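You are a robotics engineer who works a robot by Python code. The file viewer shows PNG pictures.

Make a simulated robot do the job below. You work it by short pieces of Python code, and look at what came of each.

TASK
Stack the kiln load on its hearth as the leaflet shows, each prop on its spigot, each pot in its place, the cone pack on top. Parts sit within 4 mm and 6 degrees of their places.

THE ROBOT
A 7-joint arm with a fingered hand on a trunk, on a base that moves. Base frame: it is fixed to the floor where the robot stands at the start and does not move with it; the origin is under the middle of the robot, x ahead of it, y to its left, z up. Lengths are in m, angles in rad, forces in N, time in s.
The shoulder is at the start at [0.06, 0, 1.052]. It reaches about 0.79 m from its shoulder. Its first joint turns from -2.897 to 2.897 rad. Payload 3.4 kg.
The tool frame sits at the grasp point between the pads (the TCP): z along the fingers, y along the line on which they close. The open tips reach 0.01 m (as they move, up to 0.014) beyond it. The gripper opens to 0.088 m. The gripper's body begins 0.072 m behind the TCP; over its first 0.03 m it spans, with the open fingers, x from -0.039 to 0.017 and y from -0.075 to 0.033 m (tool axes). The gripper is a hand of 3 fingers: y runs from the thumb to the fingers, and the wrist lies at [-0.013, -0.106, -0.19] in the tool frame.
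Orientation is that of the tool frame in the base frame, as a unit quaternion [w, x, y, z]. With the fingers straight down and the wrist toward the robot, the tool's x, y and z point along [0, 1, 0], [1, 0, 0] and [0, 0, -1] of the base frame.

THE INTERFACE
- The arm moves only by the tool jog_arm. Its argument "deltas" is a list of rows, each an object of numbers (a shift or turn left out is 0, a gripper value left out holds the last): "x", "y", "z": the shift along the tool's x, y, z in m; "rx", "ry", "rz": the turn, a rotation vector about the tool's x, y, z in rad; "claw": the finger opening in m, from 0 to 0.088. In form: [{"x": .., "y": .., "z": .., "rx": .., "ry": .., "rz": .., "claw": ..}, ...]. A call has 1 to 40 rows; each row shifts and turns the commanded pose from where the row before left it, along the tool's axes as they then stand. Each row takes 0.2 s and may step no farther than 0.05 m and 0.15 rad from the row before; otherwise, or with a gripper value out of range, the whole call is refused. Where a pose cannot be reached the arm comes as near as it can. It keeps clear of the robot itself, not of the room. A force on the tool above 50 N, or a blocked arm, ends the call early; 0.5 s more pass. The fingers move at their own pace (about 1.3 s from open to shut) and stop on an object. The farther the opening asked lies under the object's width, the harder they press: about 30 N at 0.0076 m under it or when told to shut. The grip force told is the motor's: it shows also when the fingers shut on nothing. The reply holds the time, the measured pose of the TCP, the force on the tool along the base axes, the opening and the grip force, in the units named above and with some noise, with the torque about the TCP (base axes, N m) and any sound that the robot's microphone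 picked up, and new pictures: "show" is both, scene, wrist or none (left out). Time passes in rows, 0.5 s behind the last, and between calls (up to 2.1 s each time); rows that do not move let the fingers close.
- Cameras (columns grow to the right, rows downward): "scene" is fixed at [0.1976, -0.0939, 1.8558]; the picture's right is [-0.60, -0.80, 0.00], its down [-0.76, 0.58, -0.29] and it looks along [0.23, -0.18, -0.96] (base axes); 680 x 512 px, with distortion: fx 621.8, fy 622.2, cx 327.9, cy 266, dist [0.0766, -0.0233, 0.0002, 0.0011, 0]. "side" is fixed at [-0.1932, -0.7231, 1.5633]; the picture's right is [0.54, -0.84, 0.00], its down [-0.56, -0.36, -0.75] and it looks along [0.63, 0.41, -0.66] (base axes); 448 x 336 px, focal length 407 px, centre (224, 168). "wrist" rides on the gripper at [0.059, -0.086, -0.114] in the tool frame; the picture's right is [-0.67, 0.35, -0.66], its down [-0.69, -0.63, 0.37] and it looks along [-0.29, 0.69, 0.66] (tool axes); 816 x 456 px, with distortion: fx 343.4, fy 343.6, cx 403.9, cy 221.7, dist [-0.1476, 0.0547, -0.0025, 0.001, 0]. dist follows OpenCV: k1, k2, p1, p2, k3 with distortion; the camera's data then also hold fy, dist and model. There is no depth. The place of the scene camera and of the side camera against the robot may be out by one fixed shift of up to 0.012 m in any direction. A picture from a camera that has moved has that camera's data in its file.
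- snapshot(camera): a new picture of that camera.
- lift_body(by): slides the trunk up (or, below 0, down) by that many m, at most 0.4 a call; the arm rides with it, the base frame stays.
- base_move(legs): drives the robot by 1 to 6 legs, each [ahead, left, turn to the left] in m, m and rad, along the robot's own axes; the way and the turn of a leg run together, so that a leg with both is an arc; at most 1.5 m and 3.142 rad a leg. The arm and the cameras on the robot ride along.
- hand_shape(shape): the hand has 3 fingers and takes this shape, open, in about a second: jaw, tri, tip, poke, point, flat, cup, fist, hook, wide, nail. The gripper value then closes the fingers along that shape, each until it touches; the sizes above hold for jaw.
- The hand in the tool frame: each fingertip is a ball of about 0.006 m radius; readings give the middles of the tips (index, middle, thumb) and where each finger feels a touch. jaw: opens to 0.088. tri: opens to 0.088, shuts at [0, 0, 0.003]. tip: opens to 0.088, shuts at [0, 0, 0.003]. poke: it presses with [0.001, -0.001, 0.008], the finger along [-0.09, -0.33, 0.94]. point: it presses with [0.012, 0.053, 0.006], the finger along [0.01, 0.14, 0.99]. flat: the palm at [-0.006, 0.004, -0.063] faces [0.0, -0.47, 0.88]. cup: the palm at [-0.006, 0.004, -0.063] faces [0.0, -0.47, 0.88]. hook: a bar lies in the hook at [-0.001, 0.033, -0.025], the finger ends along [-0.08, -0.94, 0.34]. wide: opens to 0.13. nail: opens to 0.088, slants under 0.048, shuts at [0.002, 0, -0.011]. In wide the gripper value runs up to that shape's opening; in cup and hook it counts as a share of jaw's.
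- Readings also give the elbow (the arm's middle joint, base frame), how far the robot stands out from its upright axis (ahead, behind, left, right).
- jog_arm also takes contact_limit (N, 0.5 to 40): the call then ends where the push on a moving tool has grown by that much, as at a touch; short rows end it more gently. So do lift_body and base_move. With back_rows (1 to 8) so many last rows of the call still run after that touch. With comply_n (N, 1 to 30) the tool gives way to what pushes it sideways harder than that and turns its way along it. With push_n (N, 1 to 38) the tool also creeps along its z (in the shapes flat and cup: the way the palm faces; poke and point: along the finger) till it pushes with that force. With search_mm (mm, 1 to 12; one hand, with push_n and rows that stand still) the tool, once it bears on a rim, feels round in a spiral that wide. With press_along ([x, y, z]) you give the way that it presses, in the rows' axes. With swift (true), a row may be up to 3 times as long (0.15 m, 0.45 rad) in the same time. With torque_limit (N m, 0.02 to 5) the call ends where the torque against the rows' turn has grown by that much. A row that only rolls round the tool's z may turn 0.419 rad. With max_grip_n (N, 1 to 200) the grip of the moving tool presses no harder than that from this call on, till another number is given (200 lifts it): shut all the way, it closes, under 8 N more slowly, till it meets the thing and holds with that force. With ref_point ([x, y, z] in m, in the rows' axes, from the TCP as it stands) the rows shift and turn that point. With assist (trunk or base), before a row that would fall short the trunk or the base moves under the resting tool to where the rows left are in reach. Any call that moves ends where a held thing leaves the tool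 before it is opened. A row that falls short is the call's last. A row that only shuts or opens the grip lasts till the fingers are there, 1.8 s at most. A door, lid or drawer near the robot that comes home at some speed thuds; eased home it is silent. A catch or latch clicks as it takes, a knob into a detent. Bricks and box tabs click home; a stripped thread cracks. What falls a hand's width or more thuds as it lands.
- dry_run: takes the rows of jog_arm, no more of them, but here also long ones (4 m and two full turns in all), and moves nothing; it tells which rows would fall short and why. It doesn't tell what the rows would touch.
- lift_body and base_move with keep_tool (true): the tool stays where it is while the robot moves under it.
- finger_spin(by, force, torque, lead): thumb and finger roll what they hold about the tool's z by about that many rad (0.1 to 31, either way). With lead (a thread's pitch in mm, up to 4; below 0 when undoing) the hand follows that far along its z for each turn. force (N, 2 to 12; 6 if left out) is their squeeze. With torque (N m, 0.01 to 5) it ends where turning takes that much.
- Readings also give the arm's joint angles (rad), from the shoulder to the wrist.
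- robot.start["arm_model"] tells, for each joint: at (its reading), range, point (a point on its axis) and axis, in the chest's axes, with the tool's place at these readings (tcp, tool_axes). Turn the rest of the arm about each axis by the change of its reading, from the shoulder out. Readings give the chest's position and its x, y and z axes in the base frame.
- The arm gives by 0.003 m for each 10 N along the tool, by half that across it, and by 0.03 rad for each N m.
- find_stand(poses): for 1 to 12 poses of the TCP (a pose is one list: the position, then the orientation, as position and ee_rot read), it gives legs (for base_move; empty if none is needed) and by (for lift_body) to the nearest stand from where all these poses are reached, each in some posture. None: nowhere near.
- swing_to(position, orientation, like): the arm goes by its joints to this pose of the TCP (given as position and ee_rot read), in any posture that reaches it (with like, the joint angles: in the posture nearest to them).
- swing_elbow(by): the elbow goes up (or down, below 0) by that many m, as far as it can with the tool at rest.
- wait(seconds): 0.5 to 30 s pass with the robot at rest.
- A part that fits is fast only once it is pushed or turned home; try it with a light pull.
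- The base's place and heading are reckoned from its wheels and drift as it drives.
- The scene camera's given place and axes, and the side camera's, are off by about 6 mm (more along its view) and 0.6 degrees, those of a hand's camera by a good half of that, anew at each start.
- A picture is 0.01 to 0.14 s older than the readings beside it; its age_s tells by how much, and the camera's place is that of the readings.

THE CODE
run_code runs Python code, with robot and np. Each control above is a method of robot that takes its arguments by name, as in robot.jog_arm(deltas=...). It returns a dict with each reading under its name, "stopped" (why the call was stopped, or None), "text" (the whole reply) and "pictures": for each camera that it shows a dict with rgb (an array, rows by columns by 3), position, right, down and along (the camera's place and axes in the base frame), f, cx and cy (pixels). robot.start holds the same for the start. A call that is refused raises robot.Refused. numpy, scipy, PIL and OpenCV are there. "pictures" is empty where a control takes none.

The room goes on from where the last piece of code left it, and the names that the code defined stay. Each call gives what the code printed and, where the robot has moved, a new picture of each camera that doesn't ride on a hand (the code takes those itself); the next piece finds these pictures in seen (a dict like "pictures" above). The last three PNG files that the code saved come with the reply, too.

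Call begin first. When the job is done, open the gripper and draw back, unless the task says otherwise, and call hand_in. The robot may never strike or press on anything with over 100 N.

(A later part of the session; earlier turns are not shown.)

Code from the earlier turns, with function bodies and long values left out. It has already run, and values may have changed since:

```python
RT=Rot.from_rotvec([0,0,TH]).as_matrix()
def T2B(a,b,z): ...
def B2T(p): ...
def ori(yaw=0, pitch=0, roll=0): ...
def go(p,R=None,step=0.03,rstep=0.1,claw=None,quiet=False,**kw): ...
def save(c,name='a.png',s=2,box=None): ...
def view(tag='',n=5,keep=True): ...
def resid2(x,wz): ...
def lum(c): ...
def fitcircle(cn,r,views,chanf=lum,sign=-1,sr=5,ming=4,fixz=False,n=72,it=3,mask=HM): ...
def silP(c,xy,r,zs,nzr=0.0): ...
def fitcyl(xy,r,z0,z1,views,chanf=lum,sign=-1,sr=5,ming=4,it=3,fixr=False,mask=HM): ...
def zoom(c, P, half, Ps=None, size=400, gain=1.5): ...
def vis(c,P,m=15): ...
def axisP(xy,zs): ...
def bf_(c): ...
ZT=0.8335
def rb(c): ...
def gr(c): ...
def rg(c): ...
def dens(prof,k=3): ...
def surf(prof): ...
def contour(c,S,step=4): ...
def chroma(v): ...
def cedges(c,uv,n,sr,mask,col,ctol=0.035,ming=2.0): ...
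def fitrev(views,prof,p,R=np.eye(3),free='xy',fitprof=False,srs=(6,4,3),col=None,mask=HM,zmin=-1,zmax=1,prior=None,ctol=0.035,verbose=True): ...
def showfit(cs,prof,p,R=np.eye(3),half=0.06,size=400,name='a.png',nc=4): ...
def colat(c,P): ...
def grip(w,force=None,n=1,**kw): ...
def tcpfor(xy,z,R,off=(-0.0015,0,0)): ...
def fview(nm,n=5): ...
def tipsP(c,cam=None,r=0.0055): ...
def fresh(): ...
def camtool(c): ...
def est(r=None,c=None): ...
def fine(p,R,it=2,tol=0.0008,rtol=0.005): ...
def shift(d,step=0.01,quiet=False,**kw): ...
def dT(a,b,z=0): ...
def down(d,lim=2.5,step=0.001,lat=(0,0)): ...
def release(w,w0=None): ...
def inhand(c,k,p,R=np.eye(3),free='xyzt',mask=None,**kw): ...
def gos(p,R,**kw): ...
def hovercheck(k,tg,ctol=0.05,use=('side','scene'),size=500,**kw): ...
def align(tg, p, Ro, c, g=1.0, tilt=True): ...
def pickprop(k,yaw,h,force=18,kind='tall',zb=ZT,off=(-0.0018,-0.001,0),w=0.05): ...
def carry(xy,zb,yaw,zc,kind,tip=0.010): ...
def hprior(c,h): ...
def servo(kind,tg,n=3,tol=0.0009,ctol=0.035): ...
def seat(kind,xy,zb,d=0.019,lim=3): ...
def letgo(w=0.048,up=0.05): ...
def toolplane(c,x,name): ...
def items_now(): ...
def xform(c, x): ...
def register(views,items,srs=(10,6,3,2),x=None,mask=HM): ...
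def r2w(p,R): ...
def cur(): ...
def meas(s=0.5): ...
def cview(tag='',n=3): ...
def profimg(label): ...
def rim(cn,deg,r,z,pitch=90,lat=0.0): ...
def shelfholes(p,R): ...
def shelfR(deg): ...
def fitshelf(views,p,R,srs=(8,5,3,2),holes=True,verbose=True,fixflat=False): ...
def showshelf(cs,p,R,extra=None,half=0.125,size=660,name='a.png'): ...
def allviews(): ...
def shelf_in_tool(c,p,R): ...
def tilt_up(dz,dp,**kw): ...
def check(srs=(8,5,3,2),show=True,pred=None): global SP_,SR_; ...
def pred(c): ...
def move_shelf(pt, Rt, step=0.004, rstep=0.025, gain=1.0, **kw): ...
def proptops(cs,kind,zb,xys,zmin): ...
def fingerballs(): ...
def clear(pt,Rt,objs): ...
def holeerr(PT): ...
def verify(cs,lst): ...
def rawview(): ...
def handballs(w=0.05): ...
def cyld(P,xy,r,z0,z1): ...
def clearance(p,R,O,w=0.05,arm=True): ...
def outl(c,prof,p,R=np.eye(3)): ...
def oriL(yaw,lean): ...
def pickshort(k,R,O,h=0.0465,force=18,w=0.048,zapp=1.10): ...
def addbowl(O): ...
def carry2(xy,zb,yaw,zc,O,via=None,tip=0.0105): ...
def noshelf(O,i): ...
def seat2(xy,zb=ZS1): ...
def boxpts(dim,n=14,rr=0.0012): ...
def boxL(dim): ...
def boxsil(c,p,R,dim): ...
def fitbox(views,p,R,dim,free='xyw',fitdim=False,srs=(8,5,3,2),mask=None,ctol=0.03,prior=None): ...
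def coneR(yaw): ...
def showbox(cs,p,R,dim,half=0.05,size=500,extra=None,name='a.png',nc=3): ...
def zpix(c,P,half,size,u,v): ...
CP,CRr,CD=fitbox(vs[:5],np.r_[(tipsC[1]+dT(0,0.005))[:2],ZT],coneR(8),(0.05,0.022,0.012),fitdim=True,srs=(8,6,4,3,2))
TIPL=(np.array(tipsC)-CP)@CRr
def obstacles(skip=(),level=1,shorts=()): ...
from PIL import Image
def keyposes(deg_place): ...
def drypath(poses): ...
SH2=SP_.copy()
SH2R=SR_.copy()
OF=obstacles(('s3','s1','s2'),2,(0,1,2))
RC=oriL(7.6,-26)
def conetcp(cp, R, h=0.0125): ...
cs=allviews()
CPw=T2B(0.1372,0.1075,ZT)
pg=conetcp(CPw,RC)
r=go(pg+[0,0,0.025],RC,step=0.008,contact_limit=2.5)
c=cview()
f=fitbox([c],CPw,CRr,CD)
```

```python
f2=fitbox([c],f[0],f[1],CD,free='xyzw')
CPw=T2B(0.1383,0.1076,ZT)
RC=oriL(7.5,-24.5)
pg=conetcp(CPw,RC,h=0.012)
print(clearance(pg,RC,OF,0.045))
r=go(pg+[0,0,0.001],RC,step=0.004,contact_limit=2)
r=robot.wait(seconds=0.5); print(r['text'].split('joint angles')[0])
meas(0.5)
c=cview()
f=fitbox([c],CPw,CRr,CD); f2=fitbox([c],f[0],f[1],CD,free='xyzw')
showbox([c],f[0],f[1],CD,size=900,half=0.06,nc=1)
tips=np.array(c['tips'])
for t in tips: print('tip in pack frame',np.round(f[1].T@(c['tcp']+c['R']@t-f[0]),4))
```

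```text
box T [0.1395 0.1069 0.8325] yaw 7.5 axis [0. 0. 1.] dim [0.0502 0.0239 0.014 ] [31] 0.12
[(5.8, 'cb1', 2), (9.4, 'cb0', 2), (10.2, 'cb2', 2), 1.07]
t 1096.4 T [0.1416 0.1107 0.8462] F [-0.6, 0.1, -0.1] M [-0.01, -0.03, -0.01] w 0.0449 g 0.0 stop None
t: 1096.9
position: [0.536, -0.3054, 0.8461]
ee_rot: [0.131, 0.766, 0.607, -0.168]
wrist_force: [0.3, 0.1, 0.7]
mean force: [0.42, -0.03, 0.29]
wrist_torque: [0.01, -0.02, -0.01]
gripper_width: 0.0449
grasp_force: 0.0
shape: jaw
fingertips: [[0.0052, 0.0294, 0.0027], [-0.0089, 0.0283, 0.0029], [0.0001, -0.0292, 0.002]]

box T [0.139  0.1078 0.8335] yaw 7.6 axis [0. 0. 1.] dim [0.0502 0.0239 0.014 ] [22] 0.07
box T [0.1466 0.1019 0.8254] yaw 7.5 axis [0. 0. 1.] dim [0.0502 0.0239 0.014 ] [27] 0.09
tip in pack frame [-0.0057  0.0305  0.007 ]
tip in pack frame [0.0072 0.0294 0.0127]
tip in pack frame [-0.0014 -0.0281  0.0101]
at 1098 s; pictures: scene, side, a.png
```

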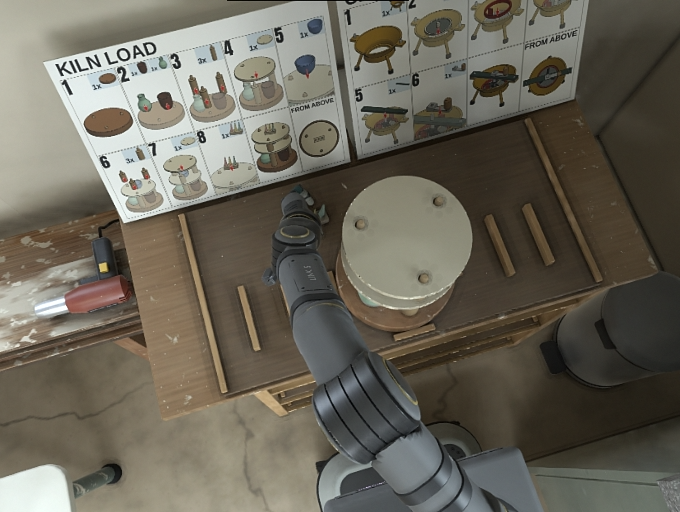

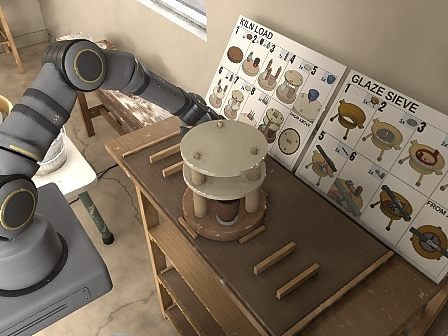

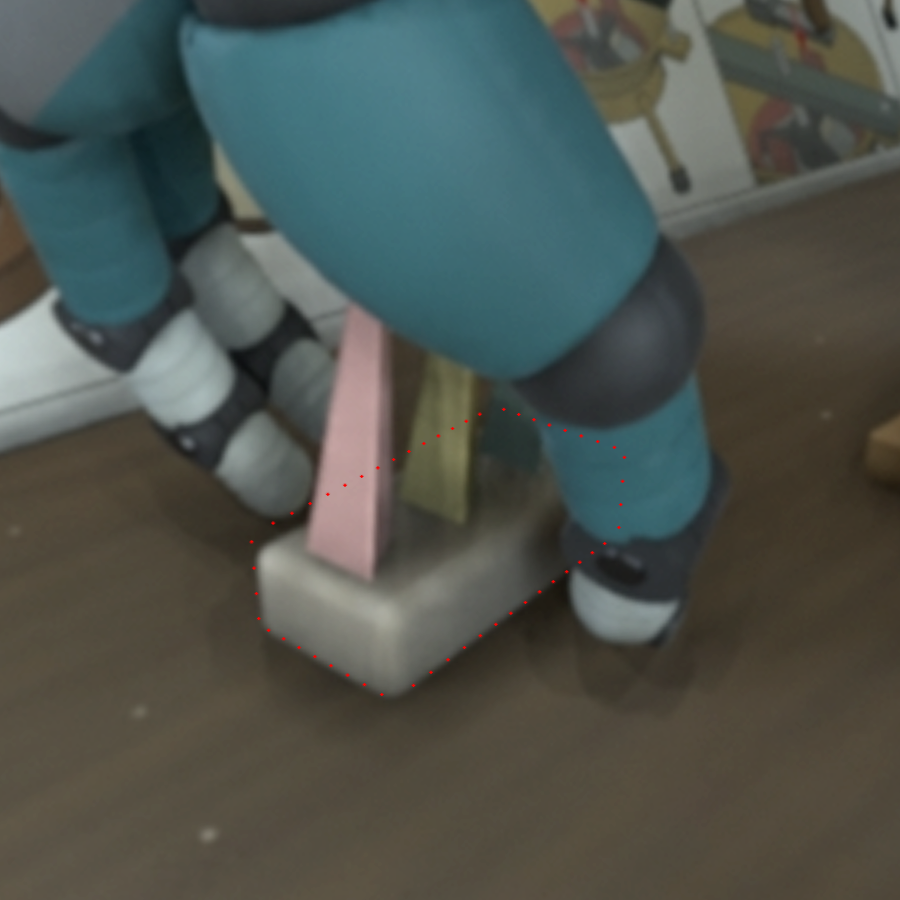

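```python
c0=c; F0=f
r=grip(0,6,n=2)
meas(0.5)
c1=cview()
f1=fitbox([c1],f[0],f[1],CD)
r=shift(np.array([0,0,0.012]),step=0.003)
r=robot.wait(seconds=0.5); print(r['text'].split('joint angles')[0])
meas(0.5)
c2=cview()
d=np.abs(c1['rgb'].astype(float)-c2['rgb'].astype(float)).mean(2)
Image.fromarray(np.vstack([c2['rgb'],np.dstack([np.clip(d*8,0,255).astype(np.uint8)]*3)])).resize((1224,1368)).save('b.png')
# pack pose in the tool
LOC=c1['R'].T@(f1[0]-c1['tcp']); LR=c1['R'].T@f1[1]
print(LOC)
showbox([c2],c2['tcp']+c2['R']@LOC,c2['R']@LR,CD,size=900,half=0.06,nc=1)
```

```text
t 1099.7 T [0.1415 0.1106 0.8462] F [-0.3, 0.5, -0.2] M [-0.01, -0.01, 0.02] w 0.0194 g 5.7 stop None
tips [[0.0051, 0.0156, 0.0028], [-0.0093, 0.0155, 0.0032], [-0.0002, -0.0175, 0.0028]] [('touch', [[0.0052, 0.011, 0.0023], [-0.009, 0.0112, 0.0031], [0.0006, -0.0129, 0.003]])]
box T [0.1398 0.108  0.8335] yaw 6.2 axis [0. 0. 1.] dim [0.0502 0.0239 0.014 ] [19] 0.07
t 1102.1 T [0.1409 0.1102 0.8561] F [0.9, 0.1, -0.4] M [0.0, -0.02, -0.03] w 0.0188 g 6.2 stop None
t: 1102.6
position: [0.5353, -0.3052, 0.8563]
ee_rot: [0.131, 0.766, 0.607, -0.168]
wrist_force: [-0.5, -0.7, -0.1]
mean force: [0.13, -0.39, -0.73]
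wrist_torque: [-0.02, 0.02, 0.03]
gripper_width: 0.0188
grasp_force: 5.8
shape: jaw
fingertips: [[0.0051, 0.0156, 0.0028], [-0.0102, 0.0144, 0.0035], [-0.0002, -0.0175, 0.0028]]
touch: [[0.0062, 0.0109, 0.0024], [-0.0089, 0.0098, 0.004], [0.0, -0.0127, 0.0032]]

[ 0.003  -0.0002  0.0117]
at 1104 s; pictures: scene, side, b.png, a.png
```

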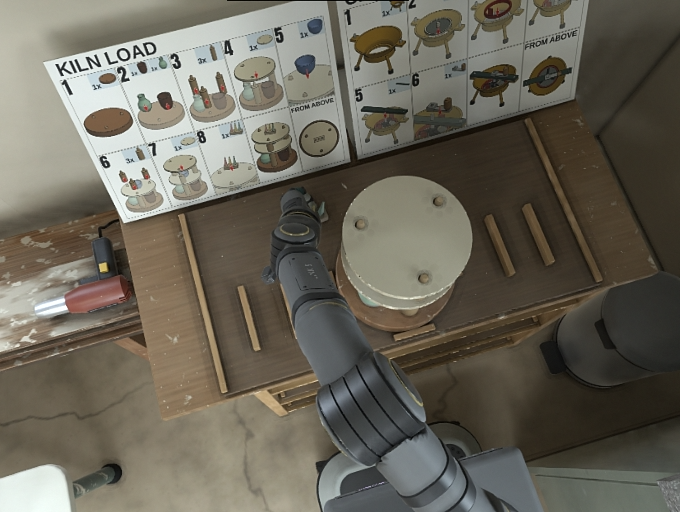

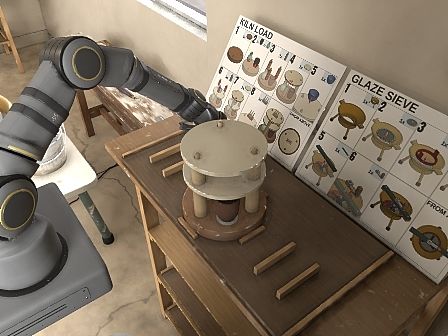

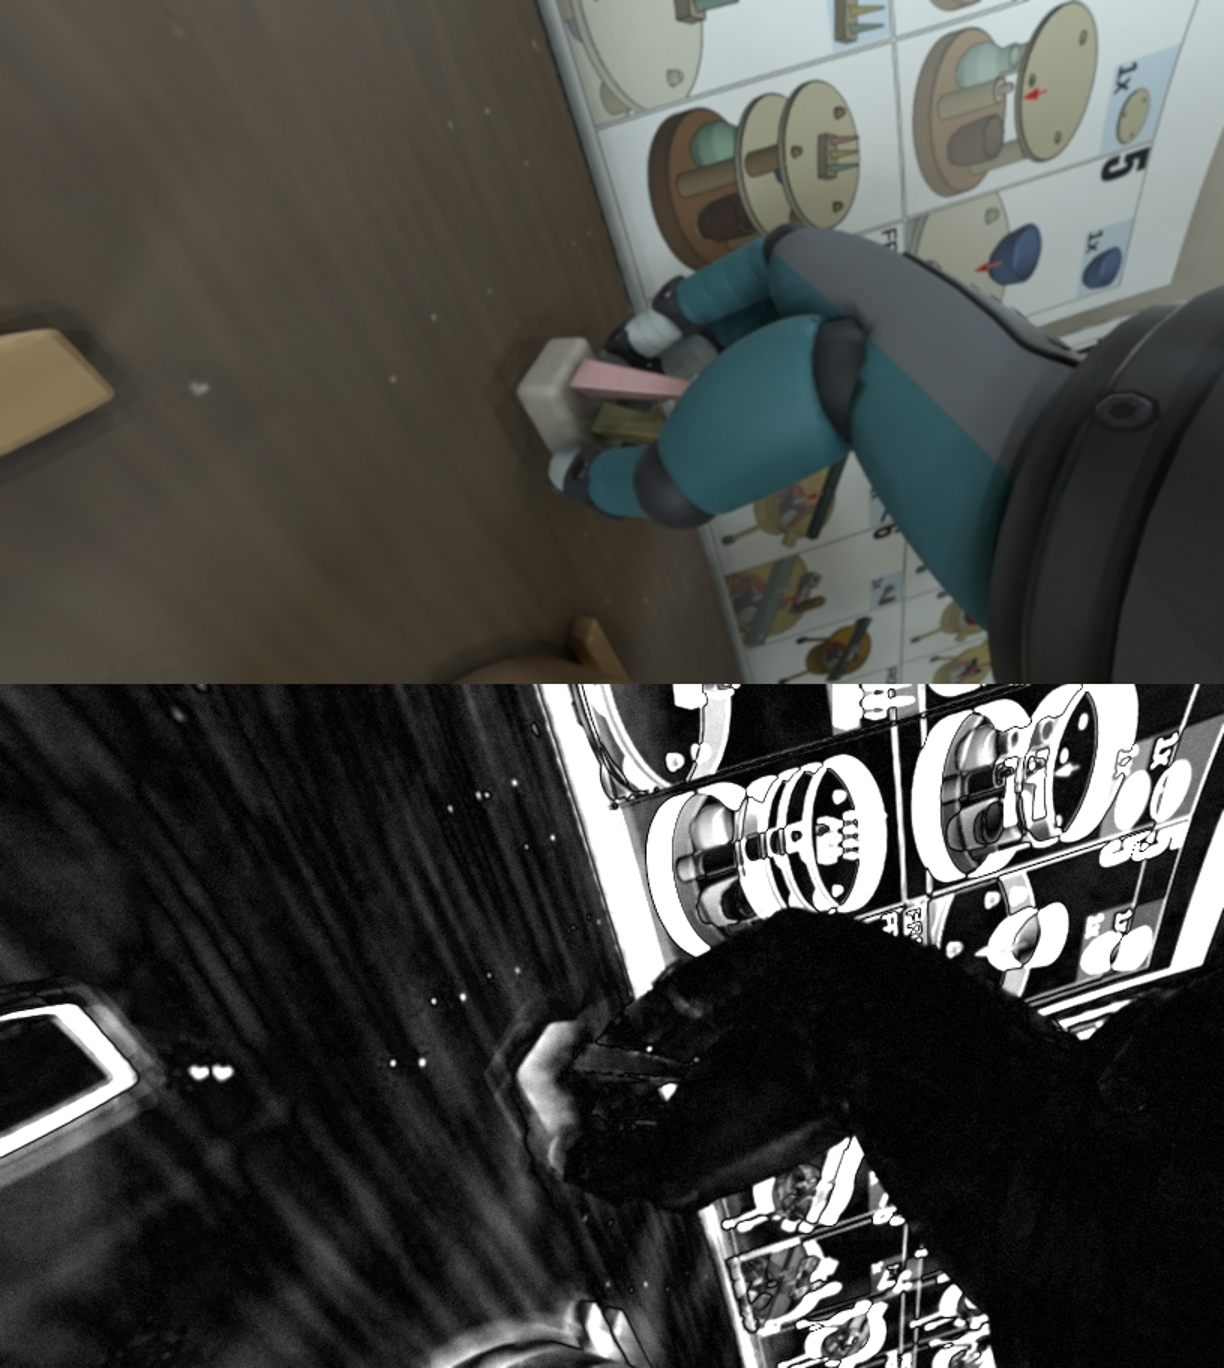

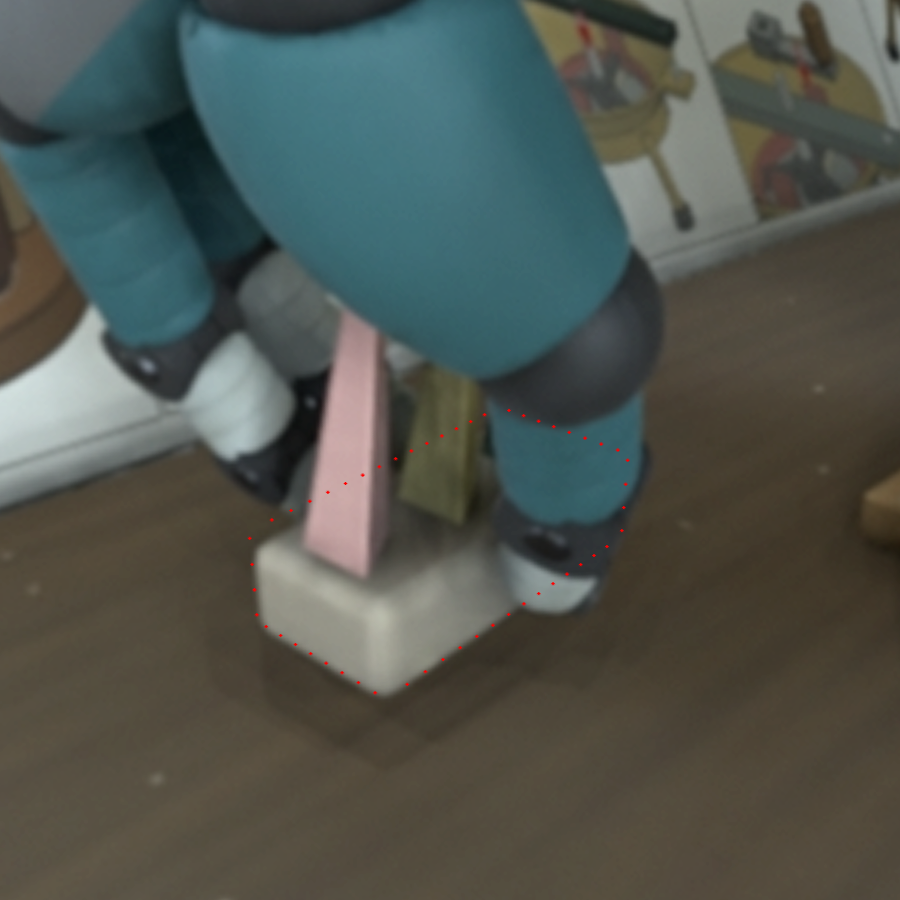

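```python
def hand_for(pp,Rp):
    R=Rp@LR.T
    return pp-R@LOC,R
p,R=cur()
r=go(p+dT(0,0.015,0.06),R,step=0.008,contact_limit=4)
assert r['stopped'] is None
p,R=cur()
r=gos(np.array([p[0],p[1],1.095]),R,step=0.015)
ZS2=SH2[2]+0.010
TG=T2B(0.0031,0.0020,ZS2)
pt,Rt=hand_for(TG+[0,0,0.05],coneR(0))
print(B2T(pt),clearance(pt-[0,0,0.05],Rt,{k:v for k,v in OF.items() if k[0]!='c'},0.04))
r=gos(pt,Rt,step=0.012,rstep=0.04)
cs=allviews()
c=cs[0]
pp=c['tcp']+c['R']@LOC; Rp=c['R']@LR
print(B2T(pp))
showbox(cs,pp,Rp,CD,half=0.06,size=600)
```

```text
t 1106.6 T [0.1406 0.1261 0.9153] F [-0.4, -0.3, -0.4] M [0.04, 0.0, -0.01] w 0.02 g 6.4 stop None
t 1109.6 T [0.141  0.1266 1.0972] F [-0.4, 0.3, 0.7] M [0.03, -0.01, -0.01] w 0.021 g 5.8 stop None
[0.0033 0.0042 1.0921] [(-0.4, 'shelf2', 0), (26.0, 'shs0', 3), (28.1, 'sh0', 2), 0.46]
t 1113.8 T [0.0041 0.0057 1.0907] F [0.7, 0.0, -0.1] M [-0.02, 0.0, 0.02] w 0.0211 g 5.9 stop None
[0.0023 0.0015 1.0802]
at 1115 s; pictures: scene, side, a.png
```

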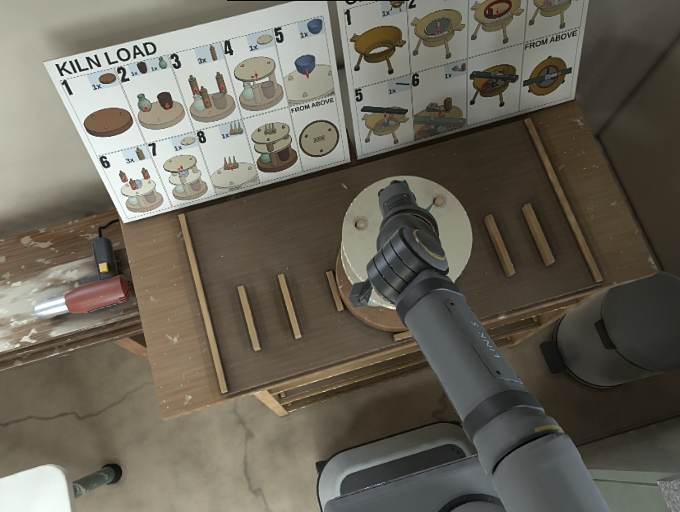

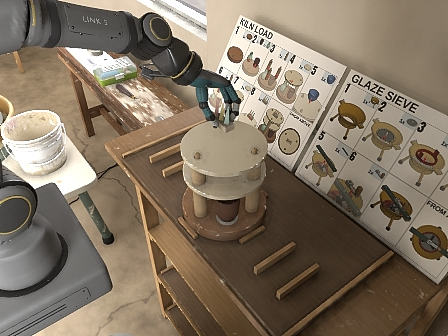

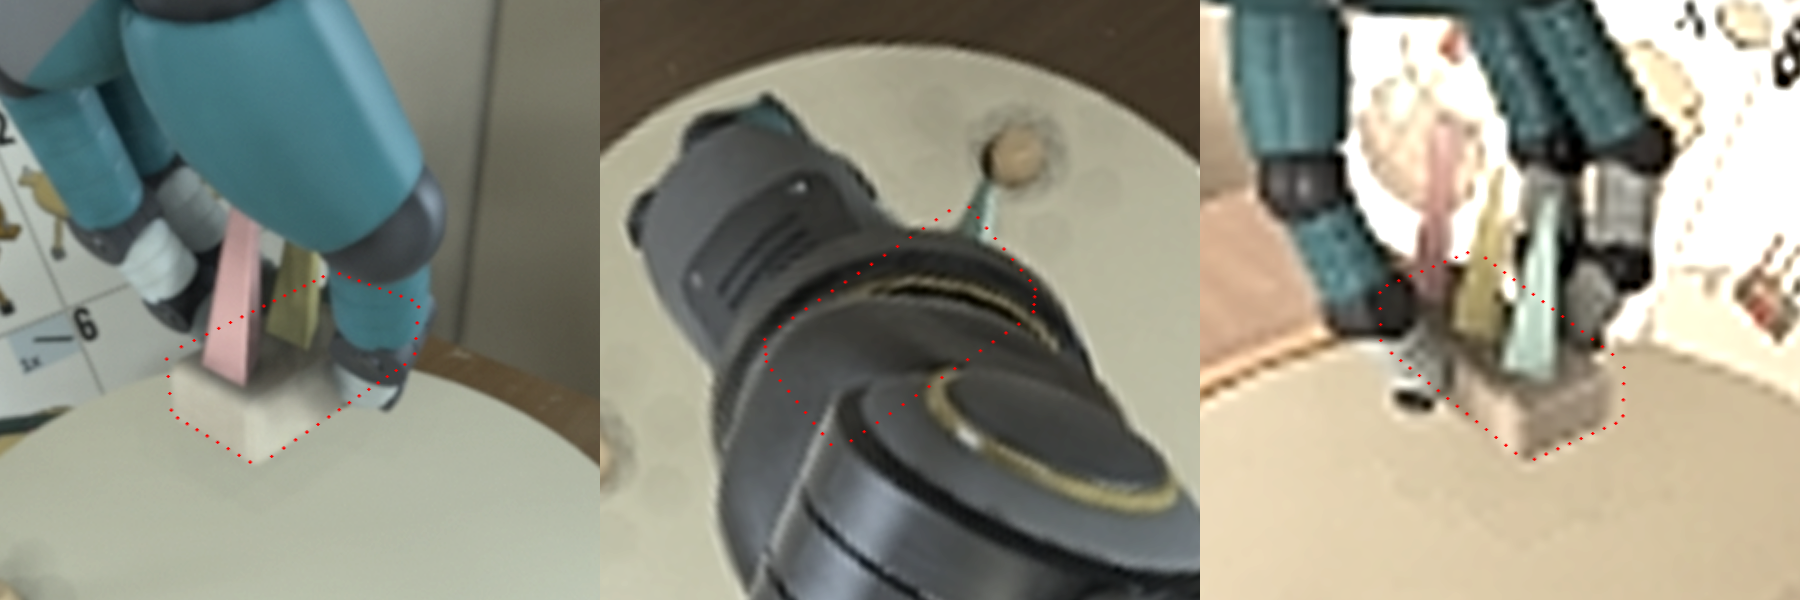

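```python
pt,Rt=hand_for(TG+[0,0,0.005],coneR(0))
r=go(pt,Rt,step=0.008,contact_limit=2)
fine(pt,Rt)
def conechk(show=True):
    cs=allviews(); c=cs[0]
    pp=c['tcp']+c['R']@LOC; Rp=c['R']@LR
    yw=np.degrees(np.arctan2(*(RT.T@Rp[:,1])[[1,0]]))
    print('pred',np.round(B2T(pp),4),'yaw',round(yw,2),'axis',np.round(RT.T@Rp[:,2],3))
    s=fitshelf([c],SH2,SH2R,fixflat=True)
    print('rel to shelf (wrist) mm',np.round((B2T(pp)-B2T(s[0])-[0,0,0.01])*1000,1))
    fb=fitbox([cs[2]],pp,Rp,CD,free='xy',srs=(3,2))
    fb2=fitbox([cs[0],cs[2]],pp,Rp,CD,free='xyzw',srs=(3,2))
    if show: showbox(cs,pp,Rp,CD,half=0.06,size=600)
    return pp,Rp,cs
pp,Rp,cs=conechk()
```

```text
t 1117.2 T [0.0058 0.006  1.0447] F [0.1, 0.9, -1.2] M [0.03, 0.01, 0.01] w 0.0201 g 5.7 stop None
fine 2 err mm [ 0.8  0.1 -1.2] mrad [7.4 2.5 4.3] F [-0.09 -0.08 -0.56]
pred [0.0018 0.0015 1.0368] yaw -0.19 axis [-0.005  0.006  1.   ]
shelf T [0.0036 0.0021 1.0202] normal [-0.001 -0.001  1.   ] hole deg -1.9 n [219, 19, 12] med 1.39
rel to shelf (wrist) mm [-1.7 -0.7  6.6]
box T [-0.0003  0.0017  1.0368] yaw 4.0 axis [-0.006  0.005  1.   ] dim [0.0502 0.0239 0.014 ] [51] 0.47
box T [0.0012 0.0014 1.0373] yaw -2.9 axis [-0.005  0.006  1.   ] dim [0.0502 0.0239 0.014 ] [21, 50] 0.46
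at 1121 s; pictures: scene, side, a.png
```

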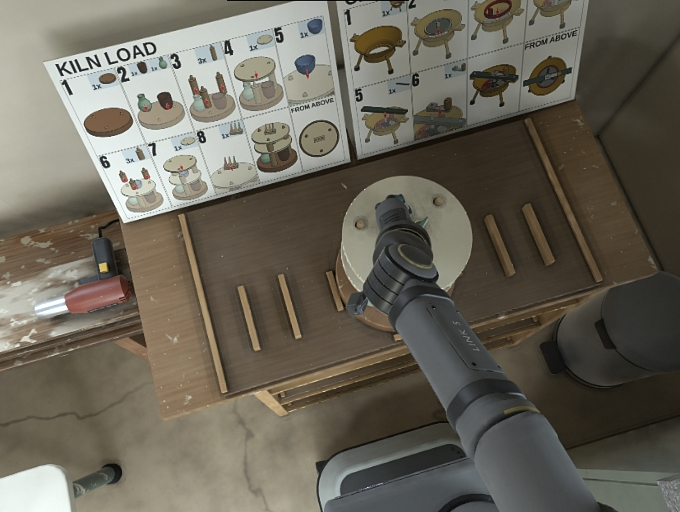

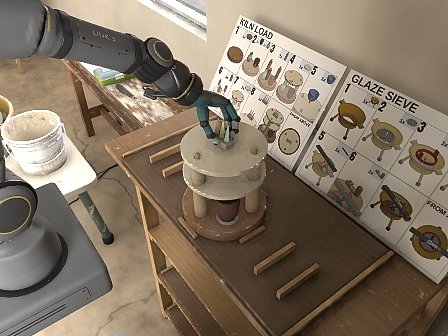

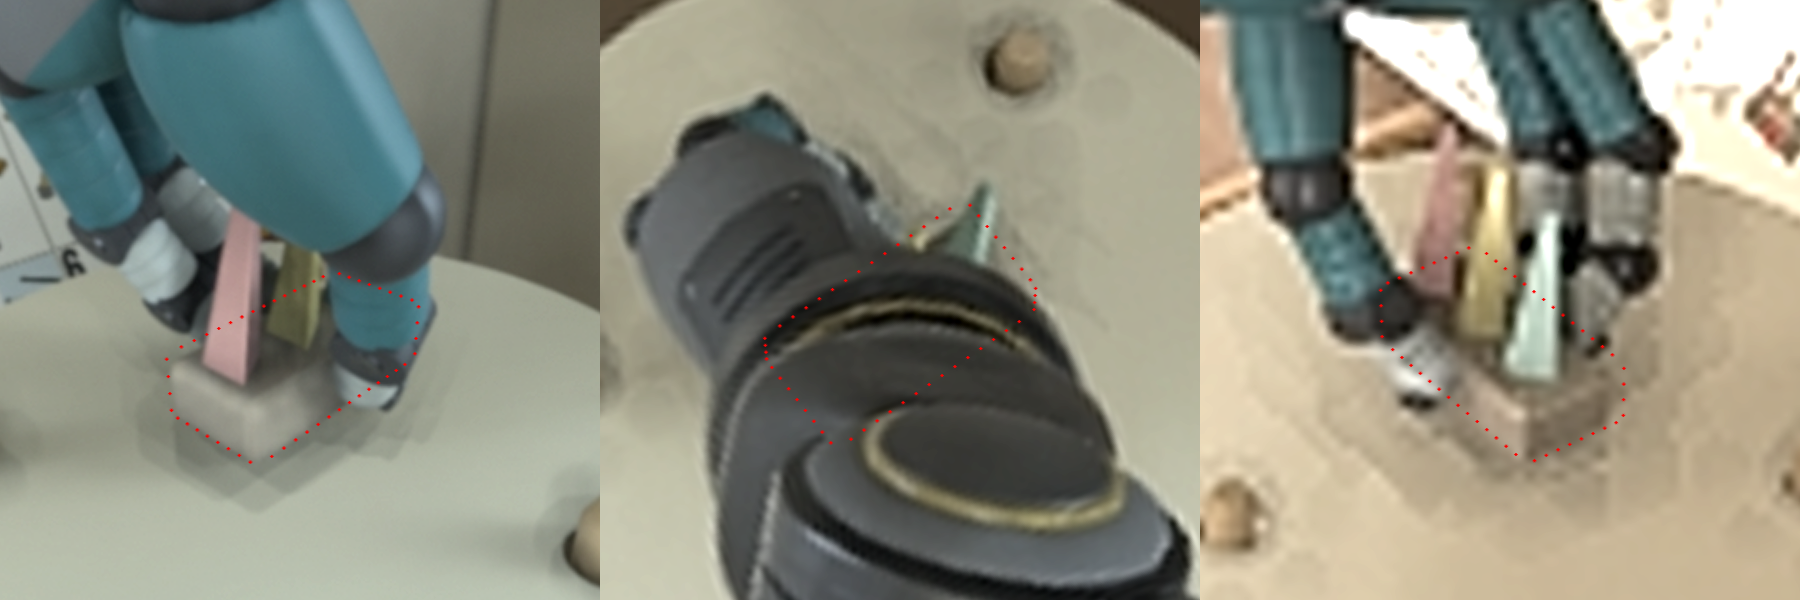

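```python
shift(dT(0.0017,0.0005,-0.002))
pp,Rp,cs=conechk(show=False)
showbox(cs,pp,Rp,CD,half=0.065,size=650,extra=(pp+TIPL@Rp.T))
```

```text
t 1121.3 T [0.0055 0.0059 1.046 ] F [-0.1, -0.9, -0.5] M [-0.01, 0.01, -0.01] w 0.0206 g 6.4 stop None
pred [0.0045 0.0023 1.0341] yaw -0.11 axis [-0.007  0.005  1.   ]
shelf T [0.0052 0.0026 1.0202] normal [-0.001 -0.001  1.   ] hole deg -1.6 n [219, 18, 20] med 1.32
rel to shelf (wrist) mm [-0.7 -0.3  3.9]
box T [0.0039 0.0017 1.0341] yaw -4.7 axis [-0.006  0.005  1.   ] dim [0.0502 0.0239 0.014 ] [50] 0.48
box T [0.004  0.0016 1.034 ] yaw -4.9 axis [-0.006  0.005  1.   ] dim [0.0502 0.0239 0.014 ] [19, 52] 0.53
at 1122 s; pictures: scene, side, a.png
```

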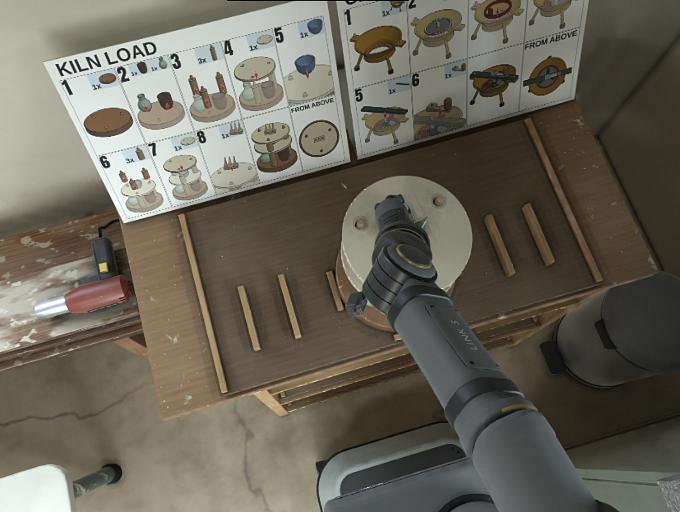

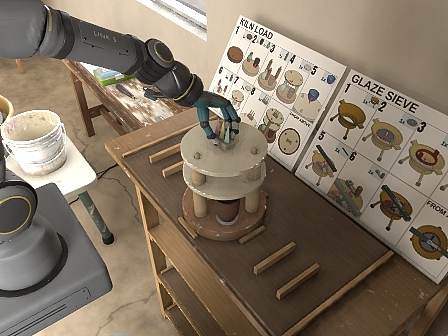

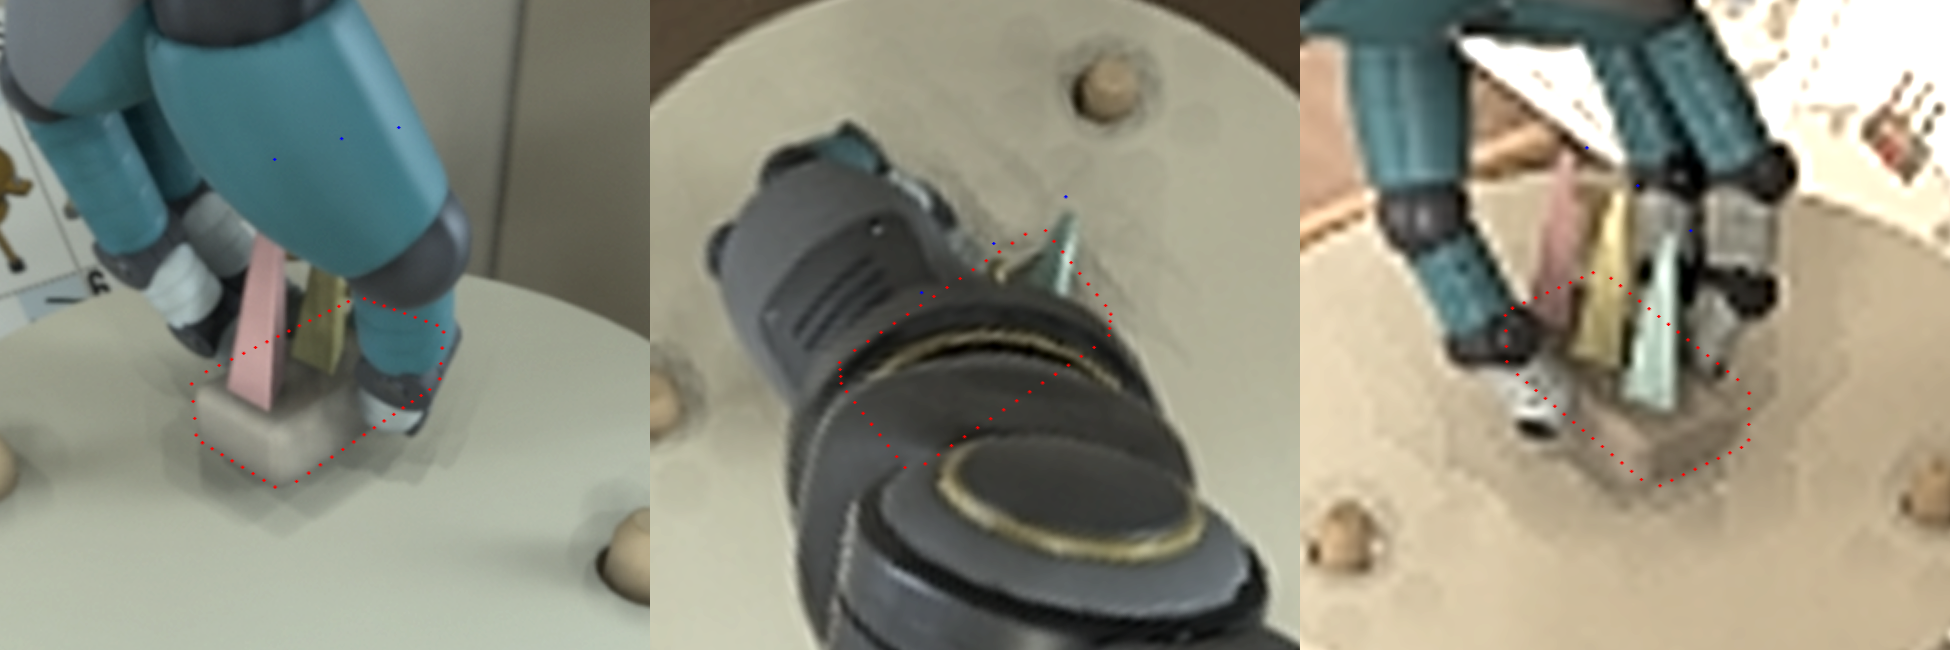

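```python
r=shift(np.array([0,0,-0.007])+dT(0.0008,0,0),step=0.0008,contact_limit=1.5)
r=robot.wait(seconds=0.6); print(r['text'].split('joint angles')[0])
meas(0.5)
pp,Rp,cs=conechk(show=False)
showbox(cs,pp,Rp,CD,half=0.065,size=650,extra=(pp+TIPL@Rp.T))
```

```text
t 1124.0 T [0.007  0.005  1.0413] F [0.0, -0.4, 1.3] M [-0.03, -0.01, 0.04] w 0.0207 g 6.2 stop stopped in row 8: the force on the tool changed by as much as was asked; the commanded pose now lies on the row's line, as far along as the tool got
t: 1124.6
position: [0.3727, -0.356, 1.0403]
ee_rot: [0.124, 0.798, 0.563, -0.177]
wrist_force: [0.7, 0.2, 0.8]
mean force: [-0.01, -0.38, 0.76]
wrist_torque: [0.01, 0.03, 0.01]
gripper_width: 0.0207
grasp_force: 5.6
shape: jaw
fingertips: [[0.005, 0.0148, 0.0025], [-0.0084, 0.0134, 0.003], [0.0001, -0.0181, 0.0018]]
touch: [[0.0049, 0.0113, 0.003], [-0.009, 0.0095, 0.0028], [0.0, -0.0146, 0.0018]]

pred [0.0053 0.0014 1.0306] yaw -0.32 axis [-0.005  0.006  1.   ]
shelf T [0.0049 0.0021 1.0202] normal [-0.001 -0.001  1.   ] hole deg -1.4 n [220, 18, 17] med 1.18
rel to shelf (wrist) mm [ 0.4 -0.7  0.4]
box T [0.0034 0.0018 1.0306] yaw 7.3 axis [-0.006  0.005  1.   ] dim [0.0502 0.0239 0.014 ] [51] 0.48
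box T [0.0044 0.001  1.0316] yaw 1.5 axis [-0.005  0.006  1.   ] dim [0.0502 0.0239 0.014 ] [18, 52] 0.61
at 1126 s; pictures: scene, side, a.png
```

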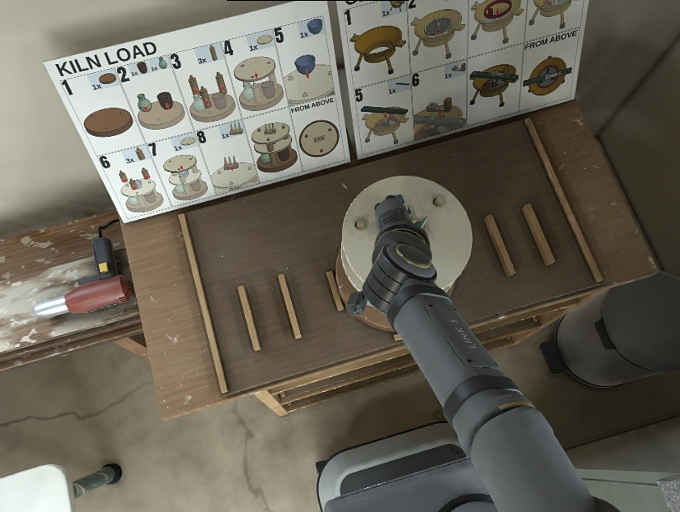

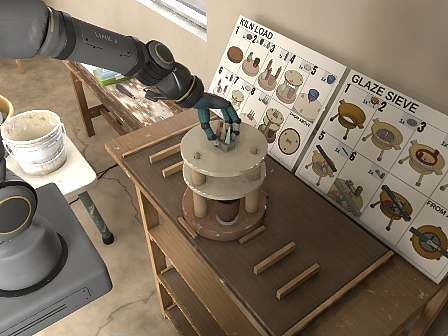

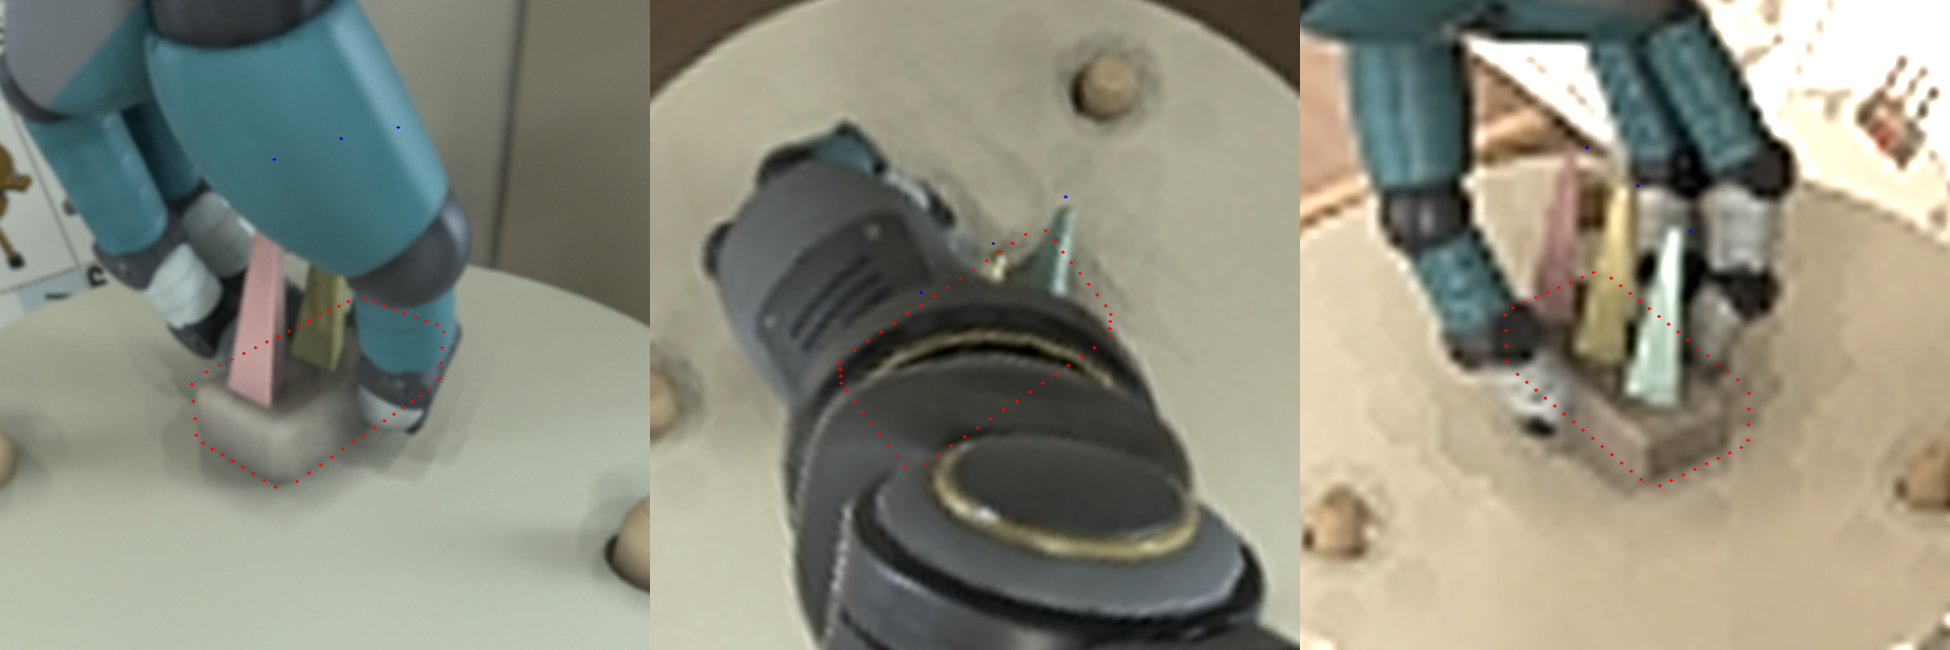

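```python
grip(0,3,n=2)
release(0.046,0.021)
r=robot.wait(seconds=0.5); print(r['text'].split('joint angles')[0]); meas(0.5)
r=shift(np.array([0,0,0.085]),step=0.006,contact_limit=2)
assert r['stopped'] is None
cA=cview()
gos(T2B(-0.04,0.06,1.14),oriL(0,-15)); cB=cview()
gos(T2B(-0.05,0.21,1.17),oriL(-15,0))
cs=allviews()
fb=fitbox([cs[1],cs[2]],TG,coneR(0),CD,srs=(5,3,2))
showbox([cA,cs[1],cs[2]],fb[0],fb[1],CD,half=0.065,size=650,extra=(fb[0]+TIPL@fb[1].T))
```

```text
t 1127.1 T [0.0065 0.0059 1.0403] F [-0.8, 0.7, 2.6] M [-0.01, 0.01, -0.01] w 0.02 g 3.0 stop None
tips [[0.005, 0.0148, 0.0025], [-0.0088, 0.0151, 0.0033], [0.0001, -0.0181, 0.0018]] [('touch', [[0.0049, 0.0113, 0.0034], [-0.0092, 0.0098, 0.0027], [0.0, -0.0125, 0.0031]])]
t 1129.8 T [0.0075 0.0062 1.0411] F [-0.3, 0.1, 0.5] M [0.01, -0.06, 0.03] w 0.0466 g 0.0 stop None
[[0.0042, 0.0323, 0.003], [-0.0084, 0.0281, 0.0047], [-0.0004, -0.0301, 0.0027]] [[0.0084, 0.0342, 0.0101], None, None]
t: 1130.3
position: [0.3737, -0.3559, 1.0414]
ee_rot: [0.125, 0.798, 0.563, -0.176]
wrist_force: [1.2, -0.9, 1.3]
mean force: [0.48, -0.36, 1.93]
wrist_torque: [-0.05, -0.08, -0.04]
gripper_width: 0.0456
grasp_force: 0.0
shape: jaw
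fingertips: [[0.004, 0.0287, 0.0032], [-0.0084, 0.0281, 0.0047], [-0.0004, -0.0301, 0.0027]]
touch: [[0.0093, 0.0316, 0.0101], -, -]

t 1134.8 T [0.0058 0.004  1.1255] F [-0.3, 0.1, -0.3] M [0.0, -0.01, 0.0] w 0.0449 g 0.0 stop None
t 1136.4 T [-0.0375  0.0608  1.1418] F [0.2, -0.7, 0.3] M [0.01, 0.0, 0.01] w 0.0449 g 0.0 stop None
t 1139.2 T [-0.0478  0.2117  1.1683] F [1.3, 1.1, 0.8] M [-0.02, -0.02, 0.03] w 0.0449 g 0.1 stop None
box T [0.0032 0.0026 1.0302] yaw -2.3 axis [0. 0. 1.] dim [0.0502 0.0239 0.014 ] [50, 48] 0.37
at 1140 s; pictures: scene, side, a.png
```

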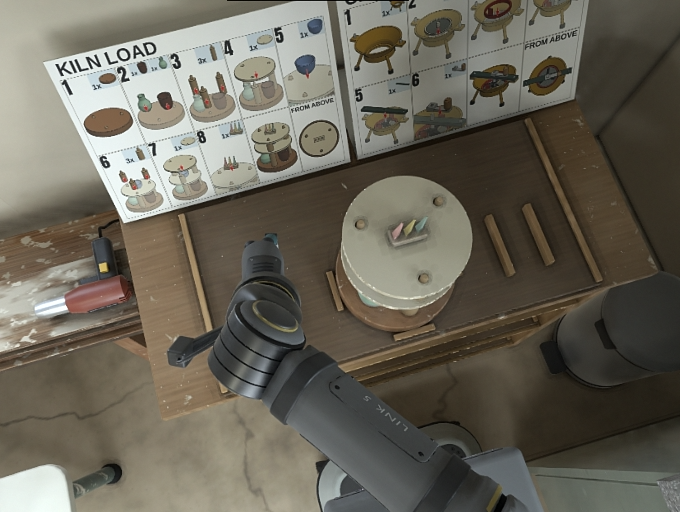

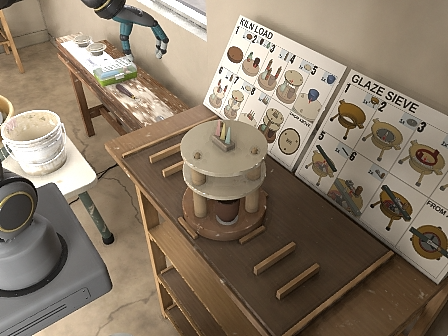

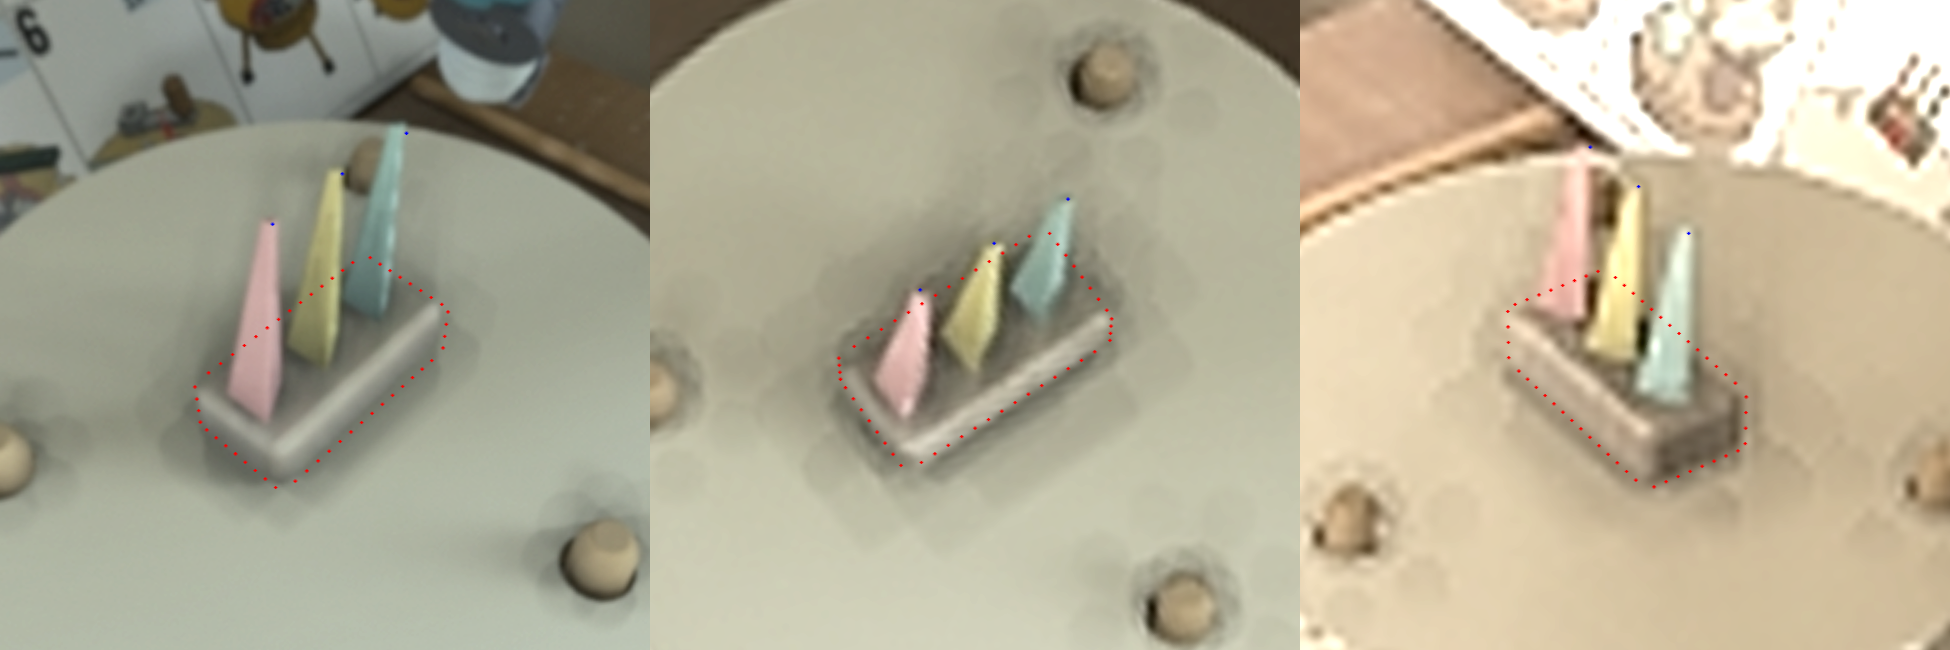

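```python
CONE=fb
R=oriL(-10,-35); p=T2B(0.0,0.19,0.96)
print(clearance(p,R,{k:v for k,v in OF.items() if k[0]!='c'},0.045))
gos(T2B(0.0,0.21,1.10),R); gos(p,R); wL=cview()
R=oriL(-5,-25); p=T2B(0.13,0.14,0.98)
gos(T2B(0.06,0.20,1.0),R)
print(clearance(p,R,{k:v for k,v in OF.items() if k[0]!='c'},0.045))
gos(T2B(0.13,0.17,1.0),R); wF=cview()
gos(T2B(0.03,0.22,1.15),ori(0,0))
a=zoom(wL,T2B(0.003,0.002,0.95),0.14,size=800,gain=1.2)
Image.fromarray(a).save('a.png')
save(wF,'b.png')
```

```text
[(75.8, 'shelf2', 1), (76.3, 'shelf1', 1), (94.5, 'sh1', 1), 0.89]
t 1142.1 T [0.004  0.2114 1.1008] F [0.9, -0.4, 1.6] M [-0.01, -0.01, -0.02] w 0.0449 g 0.1 stop None
t 1145.2 T [0.001  0.1916 0.9604] F [-1.2, -0.9, 0.1] M [-0.05, -0.03, 0.03] w 0.0449 g 0.0 stop None
t 1147.5 T [0.0614 0.2005 0.9987] F [0.1, -0.1, 0.5] M [-0.03, 0.03, 0.02] w 0.0449 g 0.1 stop None
[(70.6, 'shelf2', 2), (72.0, 'shelf1', 2), (81.9, 'sh1', 2), 1.19]
t 1149.1 T [0.1327 0.1714 0.9968] F [-0.4, 0.3, 0.6] M [0.02, 0.0, 0.01] w 0.0449 g 0.1 stop None
t 1152.2 T [0.0301 0.2197 1.1488] F [0.0, -0.2, 0.2] M [0.02, 0.0, 0.02] w 0.0449 g 0.1 stop None
at 1153 s; pictures: scene, side, a.png, b.png
```

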